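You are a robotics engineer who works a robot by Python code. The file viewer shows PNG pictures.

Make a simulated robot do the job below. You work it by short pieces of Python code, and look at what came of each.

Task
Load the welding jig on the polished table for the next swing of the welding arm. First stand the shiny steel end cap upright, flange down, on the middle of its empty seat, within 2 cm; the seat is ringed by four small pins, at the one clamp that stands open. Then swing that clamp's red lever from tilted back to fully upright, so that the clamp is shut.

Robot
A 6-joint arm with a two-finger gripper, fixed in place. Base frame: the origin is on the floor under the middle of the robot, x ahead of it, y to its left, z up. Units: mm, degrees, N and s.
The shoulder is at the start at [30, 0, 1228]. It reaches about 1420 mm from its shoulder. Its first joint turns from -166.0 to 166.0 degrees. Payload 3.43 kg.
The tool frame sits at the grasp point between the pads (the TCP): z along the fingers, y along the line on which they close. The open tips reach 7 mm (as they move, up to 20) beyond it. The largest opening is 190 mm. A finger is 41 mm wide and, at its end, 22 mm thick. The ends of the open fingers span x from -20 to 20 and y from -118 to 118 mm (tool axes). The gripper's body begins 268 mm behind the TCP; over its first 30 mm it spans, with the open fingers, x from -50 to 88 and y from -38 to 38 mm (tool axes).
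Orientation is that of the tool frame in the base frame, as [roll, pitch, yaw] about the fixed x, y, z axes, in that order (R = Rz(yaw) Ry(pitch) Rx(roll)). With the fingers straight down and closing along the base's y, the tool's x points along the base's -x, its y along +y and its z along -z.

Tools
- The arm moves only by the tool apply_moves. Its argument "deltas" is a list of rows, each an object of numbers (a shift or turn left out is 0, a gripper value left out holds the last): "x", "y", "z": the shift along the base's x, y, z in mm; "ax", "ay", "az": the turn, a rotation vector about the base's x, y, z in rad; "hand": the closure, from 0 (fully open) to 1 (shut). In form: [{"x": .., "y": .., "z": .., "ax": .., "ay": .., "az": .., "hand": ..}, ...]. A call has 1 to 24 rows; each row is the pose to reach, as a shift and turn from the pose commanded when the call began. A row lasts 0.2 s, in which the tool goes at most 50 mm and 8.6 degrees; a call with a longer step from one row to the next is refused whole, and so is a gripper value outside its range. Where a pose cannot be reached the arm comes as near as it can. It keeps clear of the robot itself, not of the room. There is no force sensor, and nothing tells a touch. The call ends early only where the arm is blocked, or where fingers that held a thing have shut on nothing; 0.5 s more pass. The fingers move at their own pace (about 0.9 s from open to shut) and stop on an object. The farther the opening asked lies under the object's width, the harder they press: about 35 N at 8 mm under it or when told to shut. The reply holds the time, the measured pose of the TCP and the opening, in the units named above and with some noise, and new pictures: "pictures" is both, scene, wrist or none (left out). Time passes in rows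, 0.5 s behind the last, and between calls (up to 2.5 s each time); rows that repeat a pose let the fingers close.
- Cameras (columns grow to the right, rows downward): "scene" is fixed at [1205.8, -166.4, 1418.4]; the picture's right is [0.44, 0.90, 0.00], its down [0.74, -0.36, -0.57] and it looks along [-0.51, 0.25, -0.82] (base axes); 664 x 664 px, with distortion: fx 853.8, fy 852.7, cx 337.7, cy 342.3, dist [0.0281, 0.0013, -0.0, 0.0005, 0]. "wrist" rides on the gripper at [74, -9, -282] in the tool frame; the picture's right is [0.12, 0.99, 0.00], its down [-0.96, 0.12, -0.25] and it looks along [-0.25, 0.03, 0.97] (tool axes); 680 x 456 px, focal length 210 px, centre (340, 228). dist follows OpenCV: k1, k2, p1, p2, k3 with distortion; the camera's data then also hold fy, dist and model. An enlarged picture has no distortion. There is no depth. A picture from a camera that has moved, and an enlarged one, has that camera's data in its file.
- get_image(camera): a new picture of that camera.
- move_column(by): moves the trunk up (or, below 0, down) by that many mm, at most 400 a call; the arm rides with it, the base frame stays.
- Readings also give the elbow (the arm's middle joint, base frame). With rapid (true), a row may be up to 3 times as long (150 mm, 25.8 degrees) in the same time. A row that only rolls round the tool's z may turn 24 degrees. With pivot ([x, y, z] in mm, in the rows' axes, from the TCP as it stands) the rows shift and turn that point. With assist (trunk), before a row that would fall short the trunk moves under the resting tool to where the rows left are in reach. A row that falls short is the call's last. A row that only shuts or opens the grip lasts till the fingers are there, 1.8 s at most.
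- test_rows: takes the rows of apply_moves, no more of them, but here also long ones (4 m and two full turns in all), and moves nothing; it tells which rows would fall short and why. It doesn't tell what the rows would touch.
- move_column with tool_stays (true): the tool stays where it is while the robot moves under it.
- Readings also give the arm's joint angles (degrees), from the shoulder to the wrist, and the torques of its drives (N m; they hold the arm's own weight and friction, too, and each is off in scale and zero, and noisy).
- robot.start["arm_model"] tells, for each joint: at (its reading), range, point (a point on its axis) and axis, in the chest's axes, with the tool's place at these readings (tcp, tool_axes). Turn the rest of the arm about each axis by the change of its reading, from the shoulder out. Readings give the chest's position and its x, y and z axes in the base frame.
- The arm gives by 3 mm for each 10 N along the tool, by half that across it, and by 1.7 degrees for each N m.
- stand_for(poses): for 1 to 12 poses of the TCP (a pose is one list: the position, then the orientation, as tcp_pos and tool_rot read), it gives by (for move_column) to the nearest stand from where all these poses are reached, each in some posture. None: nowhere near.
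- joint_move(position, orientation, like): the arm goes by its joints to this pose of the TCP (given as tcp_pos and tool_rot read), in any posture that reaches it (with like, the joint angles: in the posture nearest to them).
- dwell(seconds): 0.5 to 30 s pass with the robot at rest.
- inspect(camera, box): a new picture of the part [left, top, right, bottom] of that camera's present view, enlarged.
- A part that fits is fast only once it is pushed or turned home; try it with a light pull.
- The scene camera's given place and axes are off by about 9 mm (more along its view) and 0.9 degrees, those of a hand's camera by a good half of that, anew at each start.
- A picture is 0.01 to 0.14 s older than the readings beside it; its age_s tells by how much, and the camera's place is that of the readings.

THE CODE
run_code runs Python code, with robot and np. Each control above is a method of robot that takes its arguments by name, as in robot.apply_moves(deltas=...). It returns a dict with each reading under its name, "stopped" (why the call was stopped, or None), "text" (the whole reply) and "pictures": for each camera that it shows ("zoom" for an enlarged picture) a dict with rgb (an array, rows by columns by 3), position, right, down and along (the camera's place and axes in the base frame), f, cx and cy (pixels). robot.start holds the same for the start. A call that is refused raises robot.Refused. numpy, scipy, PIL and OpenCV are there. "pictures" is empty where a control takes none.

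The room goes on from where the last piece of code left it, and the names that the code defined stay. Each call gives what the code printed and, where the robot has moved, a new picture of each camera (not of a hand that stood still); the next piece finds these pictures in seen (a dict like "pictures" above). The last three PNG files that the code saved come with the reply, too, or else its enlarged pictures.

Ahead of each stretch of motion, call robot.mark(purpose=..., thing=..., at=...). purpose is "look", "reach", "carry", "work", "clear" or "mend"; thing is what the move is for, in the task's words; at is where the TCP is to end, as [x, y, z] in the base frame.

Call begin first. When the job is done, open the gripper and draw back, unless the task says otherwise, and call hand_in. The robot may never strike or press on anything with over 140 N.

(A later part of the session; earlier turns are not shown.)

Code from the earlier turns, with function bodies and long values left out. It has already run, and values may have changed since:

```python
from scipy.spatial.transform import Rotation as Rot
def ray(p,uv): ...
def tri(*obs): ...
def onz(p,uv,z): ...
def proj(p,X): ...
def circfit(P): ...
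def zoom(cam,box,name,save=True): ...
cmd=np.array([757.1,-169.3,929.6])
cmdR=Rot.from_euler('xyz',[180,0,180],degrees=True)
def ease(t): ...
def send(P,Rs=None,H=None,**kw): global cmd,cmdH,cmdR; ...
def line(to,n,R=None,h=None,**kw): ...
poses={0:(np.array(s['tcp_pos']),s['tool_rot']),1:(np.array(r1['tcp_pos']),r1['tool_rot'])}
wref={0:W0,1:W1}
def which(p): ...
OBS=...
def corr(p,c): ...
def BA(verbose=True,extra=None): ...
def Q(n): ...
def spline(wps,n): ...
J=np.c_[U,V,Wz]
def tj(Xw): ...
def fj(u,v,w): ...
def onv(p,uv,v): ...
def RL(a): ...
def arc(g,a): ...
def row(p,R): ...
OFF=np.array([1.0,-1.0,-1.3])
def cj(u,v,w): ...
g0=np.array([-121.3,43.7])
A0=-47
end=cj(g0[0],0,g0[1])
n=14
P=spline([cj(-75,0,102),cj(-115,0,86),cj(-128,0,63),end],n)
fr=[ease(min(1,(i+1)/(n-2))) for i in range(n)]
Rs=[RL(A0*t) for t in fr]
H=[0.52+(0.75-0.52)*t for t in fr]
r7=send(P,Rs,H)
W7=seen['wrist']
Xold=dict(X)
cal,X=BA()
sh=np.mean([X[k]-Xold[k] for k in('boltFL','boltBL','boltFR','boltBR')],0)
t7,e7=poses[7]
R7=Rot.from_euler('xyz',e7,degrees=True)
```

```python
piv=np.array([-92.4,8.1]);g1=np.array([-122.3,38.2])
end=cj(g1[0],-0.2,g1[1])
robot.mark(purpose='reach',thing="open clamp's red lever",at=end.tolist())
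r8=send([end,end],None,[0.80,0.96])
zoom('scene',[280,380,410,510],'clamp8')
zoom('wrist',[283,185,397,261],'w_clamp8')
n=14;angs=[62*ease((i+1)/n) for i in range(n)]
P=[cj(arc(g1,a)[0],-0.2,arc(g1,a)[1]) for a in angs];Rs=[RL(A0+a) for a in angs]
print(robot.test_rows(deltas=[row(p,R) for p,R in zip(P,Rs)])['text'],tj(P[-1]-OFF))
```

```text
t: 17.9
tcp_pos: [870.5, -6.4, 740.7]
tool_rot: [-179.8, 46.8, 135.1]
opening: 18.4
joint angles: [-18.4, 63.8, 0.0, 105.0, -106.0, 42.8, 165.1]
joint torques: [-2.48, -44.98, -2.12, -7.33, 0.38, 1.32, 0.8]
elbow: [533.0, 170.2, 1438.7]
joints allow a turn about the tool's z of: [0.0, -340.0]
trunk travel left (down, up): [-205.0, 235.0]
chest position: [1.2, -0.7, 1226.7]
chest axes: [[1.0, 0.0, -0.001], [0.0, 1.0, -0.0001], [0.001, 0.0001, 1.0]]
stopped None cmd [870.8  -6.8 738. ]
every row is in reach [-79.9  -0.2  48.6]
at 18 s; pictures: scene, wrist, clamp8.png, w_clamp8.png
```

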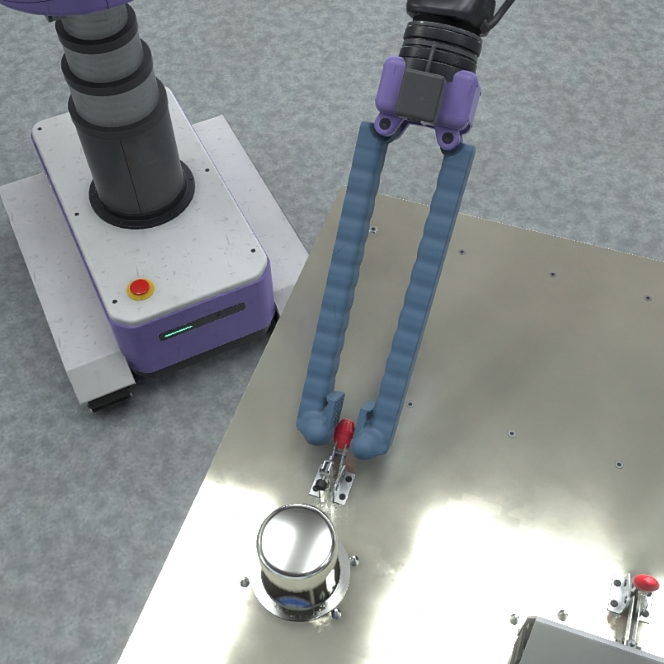

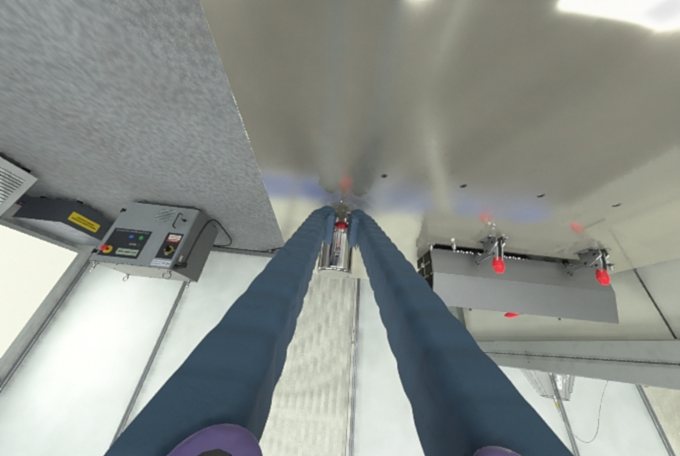

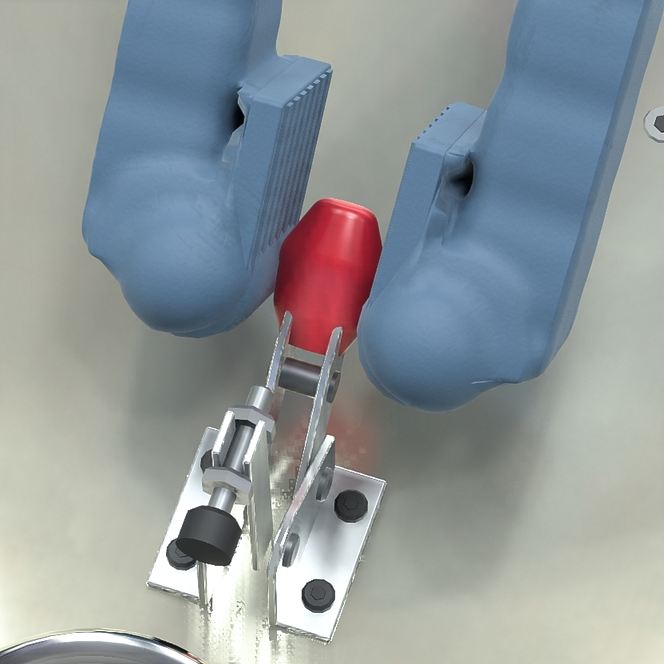

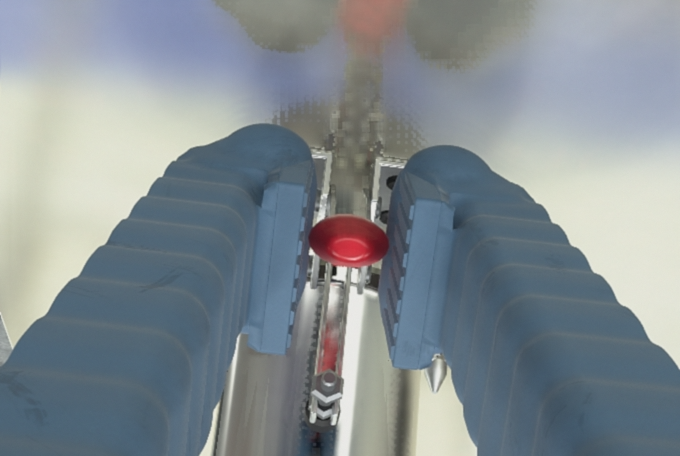

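```python
robot.mark(purpose='work',thing="open clamp's red lever",at=P[-1].tolist())
r9=send(P,Rs)
print(tj(np.array(r9['tcp_pos'])))
zoom('scene',[270,420,400,550],'clamp9')
zoom('wrist',[283,185,397,261],'w_clamp9')
```

```text
t: 21.2
tcp_pos: [900.4, -33.9, 750.4]
tool_rot: [-179.7, -14.9, 135.1]
opening: 18.4
joint angles: [6.6, 74.3, 0.0, 47.0, 9.5, 71.0, 34.2]
joint torques: [-2.31, -56.36, -2.08, -17.05, -0.59, -0.54, 0.69]
elbow: [588.9, -64.5, 1339.1]
joints allow a turn about the tool's z of: [130.0, -200.0]
trunk travel left (down, up): [-205.0, 235.0]
chest position: [1.5, -0.7, 1226.8]
chest axes: [[1.0, 0.0, -0.0013], [0.0, 1.0, -0.0001], [0.0013, 0.0001, 1.0]]
stopped None cmd [900.9 -36.7 748.4]
[-80.7   1.4  49.3]
at 21 s; pictures: scene, wrist, clamp9.png, w_clamp9.png
```

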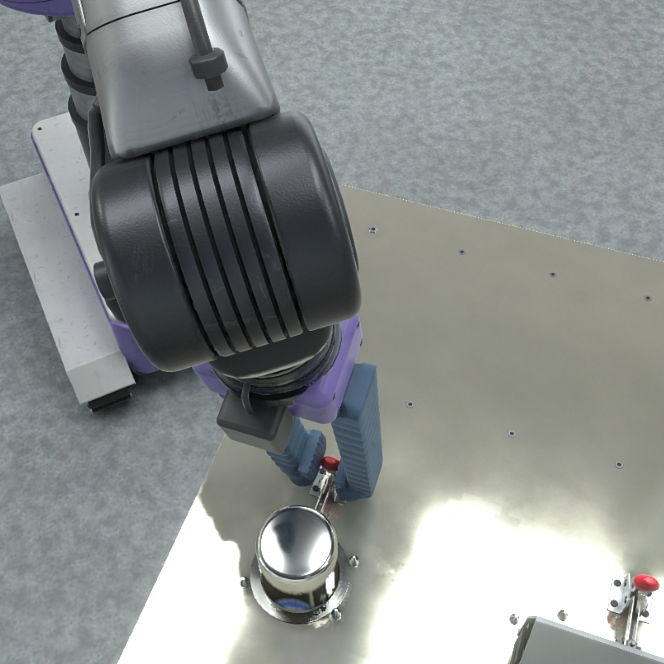

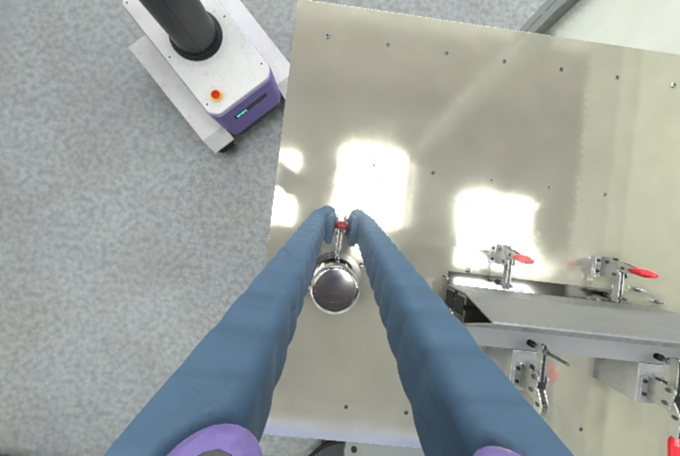

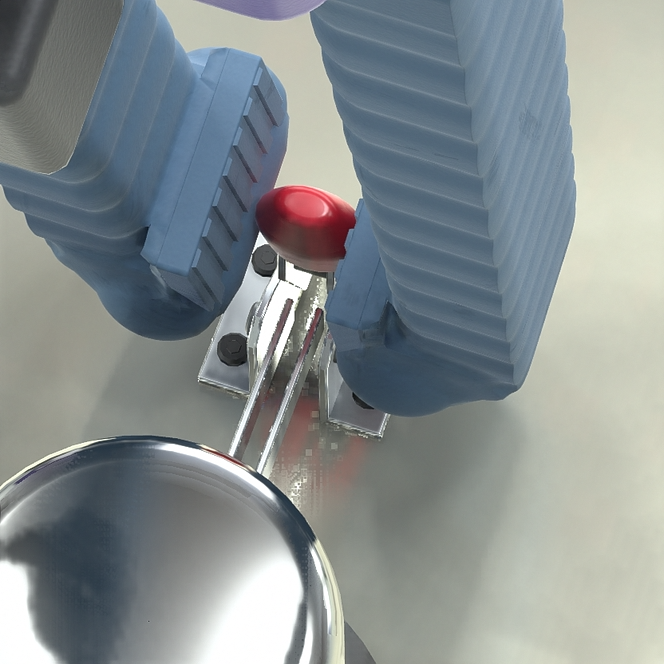

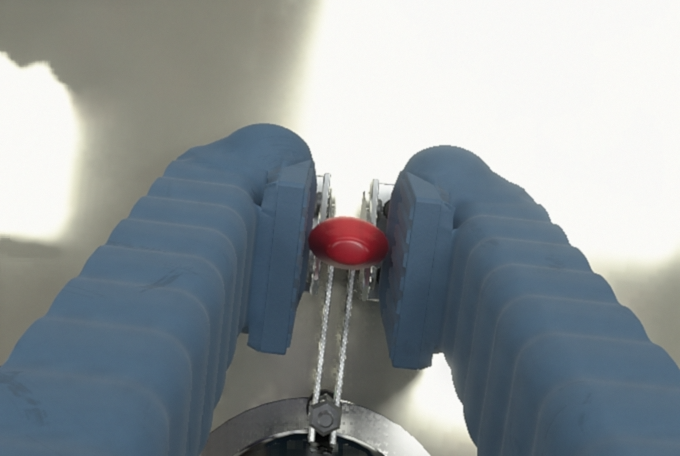

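```python
W9=seen['wrist'];wref[9]=W9;poses[9]=(np.array(r9['tcp_pos']),r9['tool_rot'])
zt=np.mean([X[k][2] for k in('s2','s3','s5')])-0.5
vo=tj(X['ob1'])[1]-tj(X['boltBL'])[1];du=tj(X['ob1'])[0]-tj(X['boltBL'])[0];off=np.array([du,vo,0])
To,e=tri((Q('w_other4'),(491,222)),(Q('other0'),(604,324)),(Q('w_other2'),(439,335)),(Q('w_other5'),(516,218)))
print('shut ref tip',tj(To)-off,e,tj(onz(Q('other0'),(604,324),To[2]))-off)
print('ours',tj(onz(Q('clamp9'),(309,206),To[2])),tj(onz(Q('w_clamp9'),(348.5,252),To[2])),tj(tri((Q('clamp9'),(309,206)),(Q('w_clamp9'),(348.5,252)))[0]))
zoom('scene',[220,470,390,640],'cap9')
zoom('wrist',[280,235,400,320],'w_cap9')
```

```text
shut ref tip [-80.8  -0.3  58.2] [0.7, 1.6, 1.1, 1.4] [-79.3  -1.3  58.2]
ours [-79.3   0.7  58.2] [-78.8  -1.2  58.2] [-79.2  -0.3  57.5]
at 21 s; pictures: cap9.png, w_cap9.png
```

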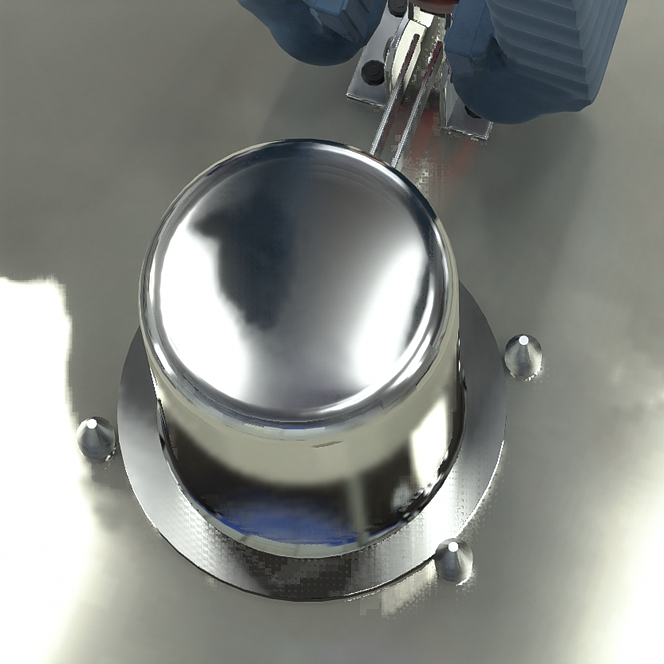

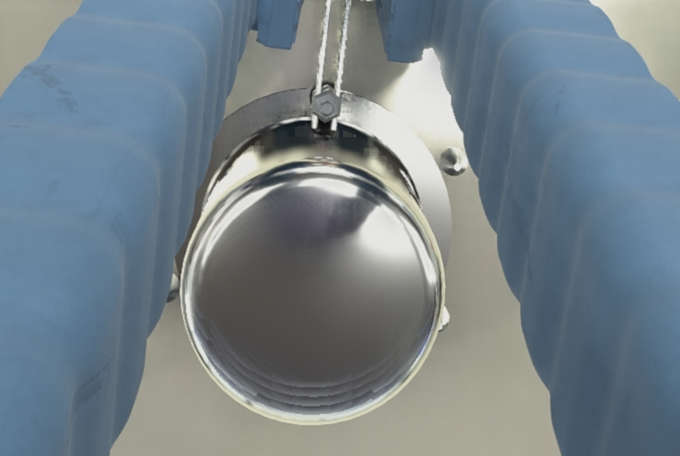

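```python
end=cj(-150,0,210);n=8
P=[cmd.copy()]+spline([cj(-86,0,95),cj(-110,0,155),end],n)
fr=[ease((i+1)/n) for i in range(n)]
Rs=[cmdR]+[RL(15*(1-t)) for t in fr];H=[0.72]+[0.72*(1-t) for t in fr]
robot.mark(purpose='clear',thing="clamp's red lever",at=end.tolist())
r10=send(P,Rs,H)
zoom('scene',[270,420,400,550],'clamp10')
zoom('scene',[220,470,390,640],'cap10')
zoom('wrist',[285,205,399,300],'w_cap10')
```

```text
t: 23.9
tcp_pos: [850.1, 13.7, 910.8]
tool_rot: [180.0, 0.2, 135.2]
opening: 189.8
joint angles: [-1.0, 48.7, 0.0, 81.1, 0.0, 50.0, 45.8]
joint torques: [-4.67, -44.22, -2.09, -16.81, 0.17, -0.38, 0.73]
elbow: [489.5, 6.9, 1568.4]
joints allow a turn about the tool's z of: [120.0, -210.0]
trunk travel left (down, up): [-205.0, 235.0]
chest position: [1.2, -0.9, 1226.7]
chest axes: [[1.0, 0.0, -0.0011], [0.0, 1.0, 0.0001], [0.0011, -0.0001, 1.0]]
stopped None cmd [851.3  12.9 909.8]
at 24 s; pictures: scene, wrist, clamp10.png, cap10.png, w_cap10.png
```

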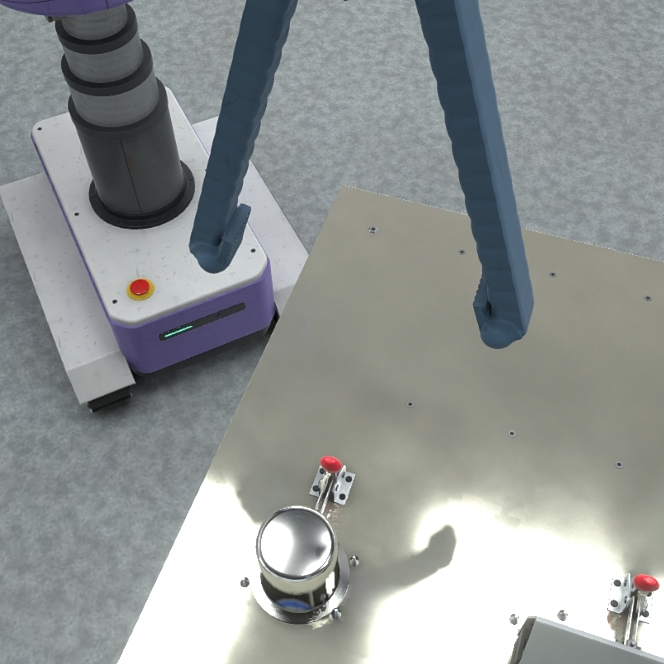

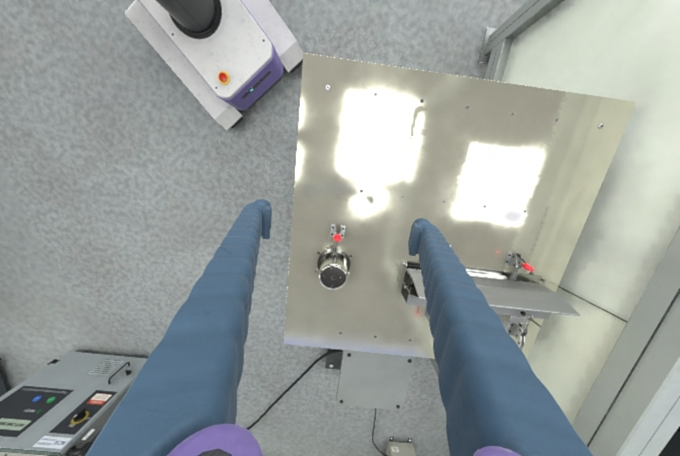

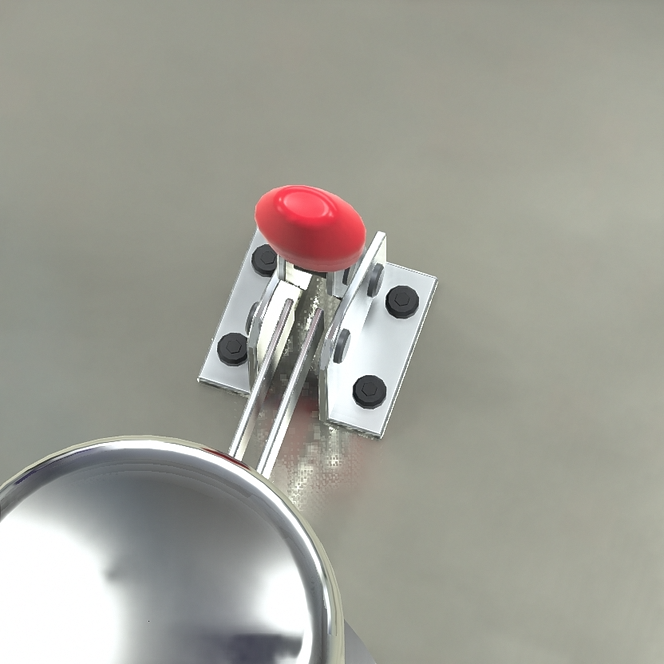

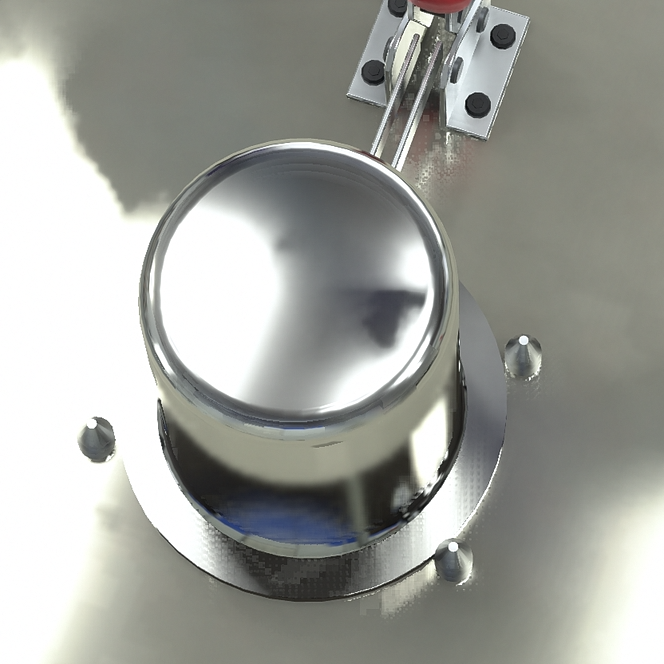

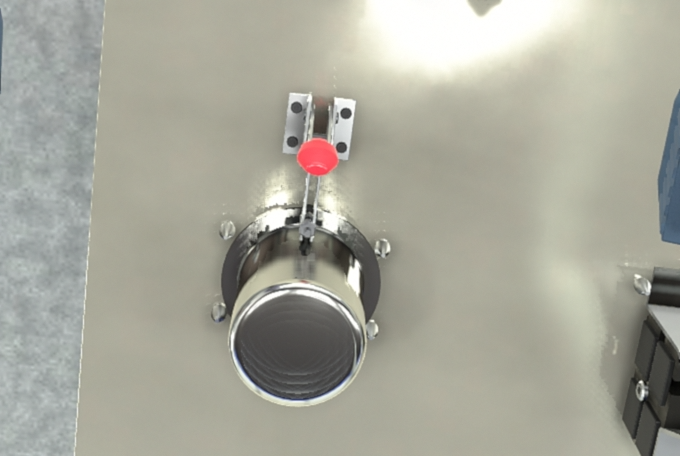

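```python
zp=(X['P1'][2]+X['P3'][2])/2
pc=np.mean([onz(Q('seat0'),q,zp) for q in [(184,157),(98,367),(556,278),(481,497)]],0)
c,e=circfit([onz(Q('cap9'),q,zt+2) for q in [(139,326),(122,370),(117,415),(126,470),(157,530),(215,579),(300,599),(370,590),(470,514),(498,460),(506,405),(495,342),(462,285)]])
print(c,e,'offset from seat',c[:2]-pc[:2])
print('tip ours',tj(onz(Q('clamp10'),(306,204),To[2])),'ref',tj(onz(Q('other0'),(604,324),To[2]))-off)
print('handle ours',tj(onz(Q('clamp10'),(310.5,225),To[2]-11)),'ref',tj(onz(Q('other0'),(590.5,335),To[2]-11))-off)
```

```text
[957.9 -92.6  42.1] [-0.   0.1 -0.  -0.2  0.   0.3 -0.2  0.1 -0.2  0.1  0.  -0.   0. ] offset from seat [ 1.4 -0.6]
tip ours [-79.5   0.1  58.2] ref [-79.3  -1.3  58.2]
handle ours [-81.2   0.1  47.2] ref [-81.1  -0.9  47.2]
at 24 s; pictures: none, as the robot has not moved
```

Request:
hand_in()

```text
Handed in.
```

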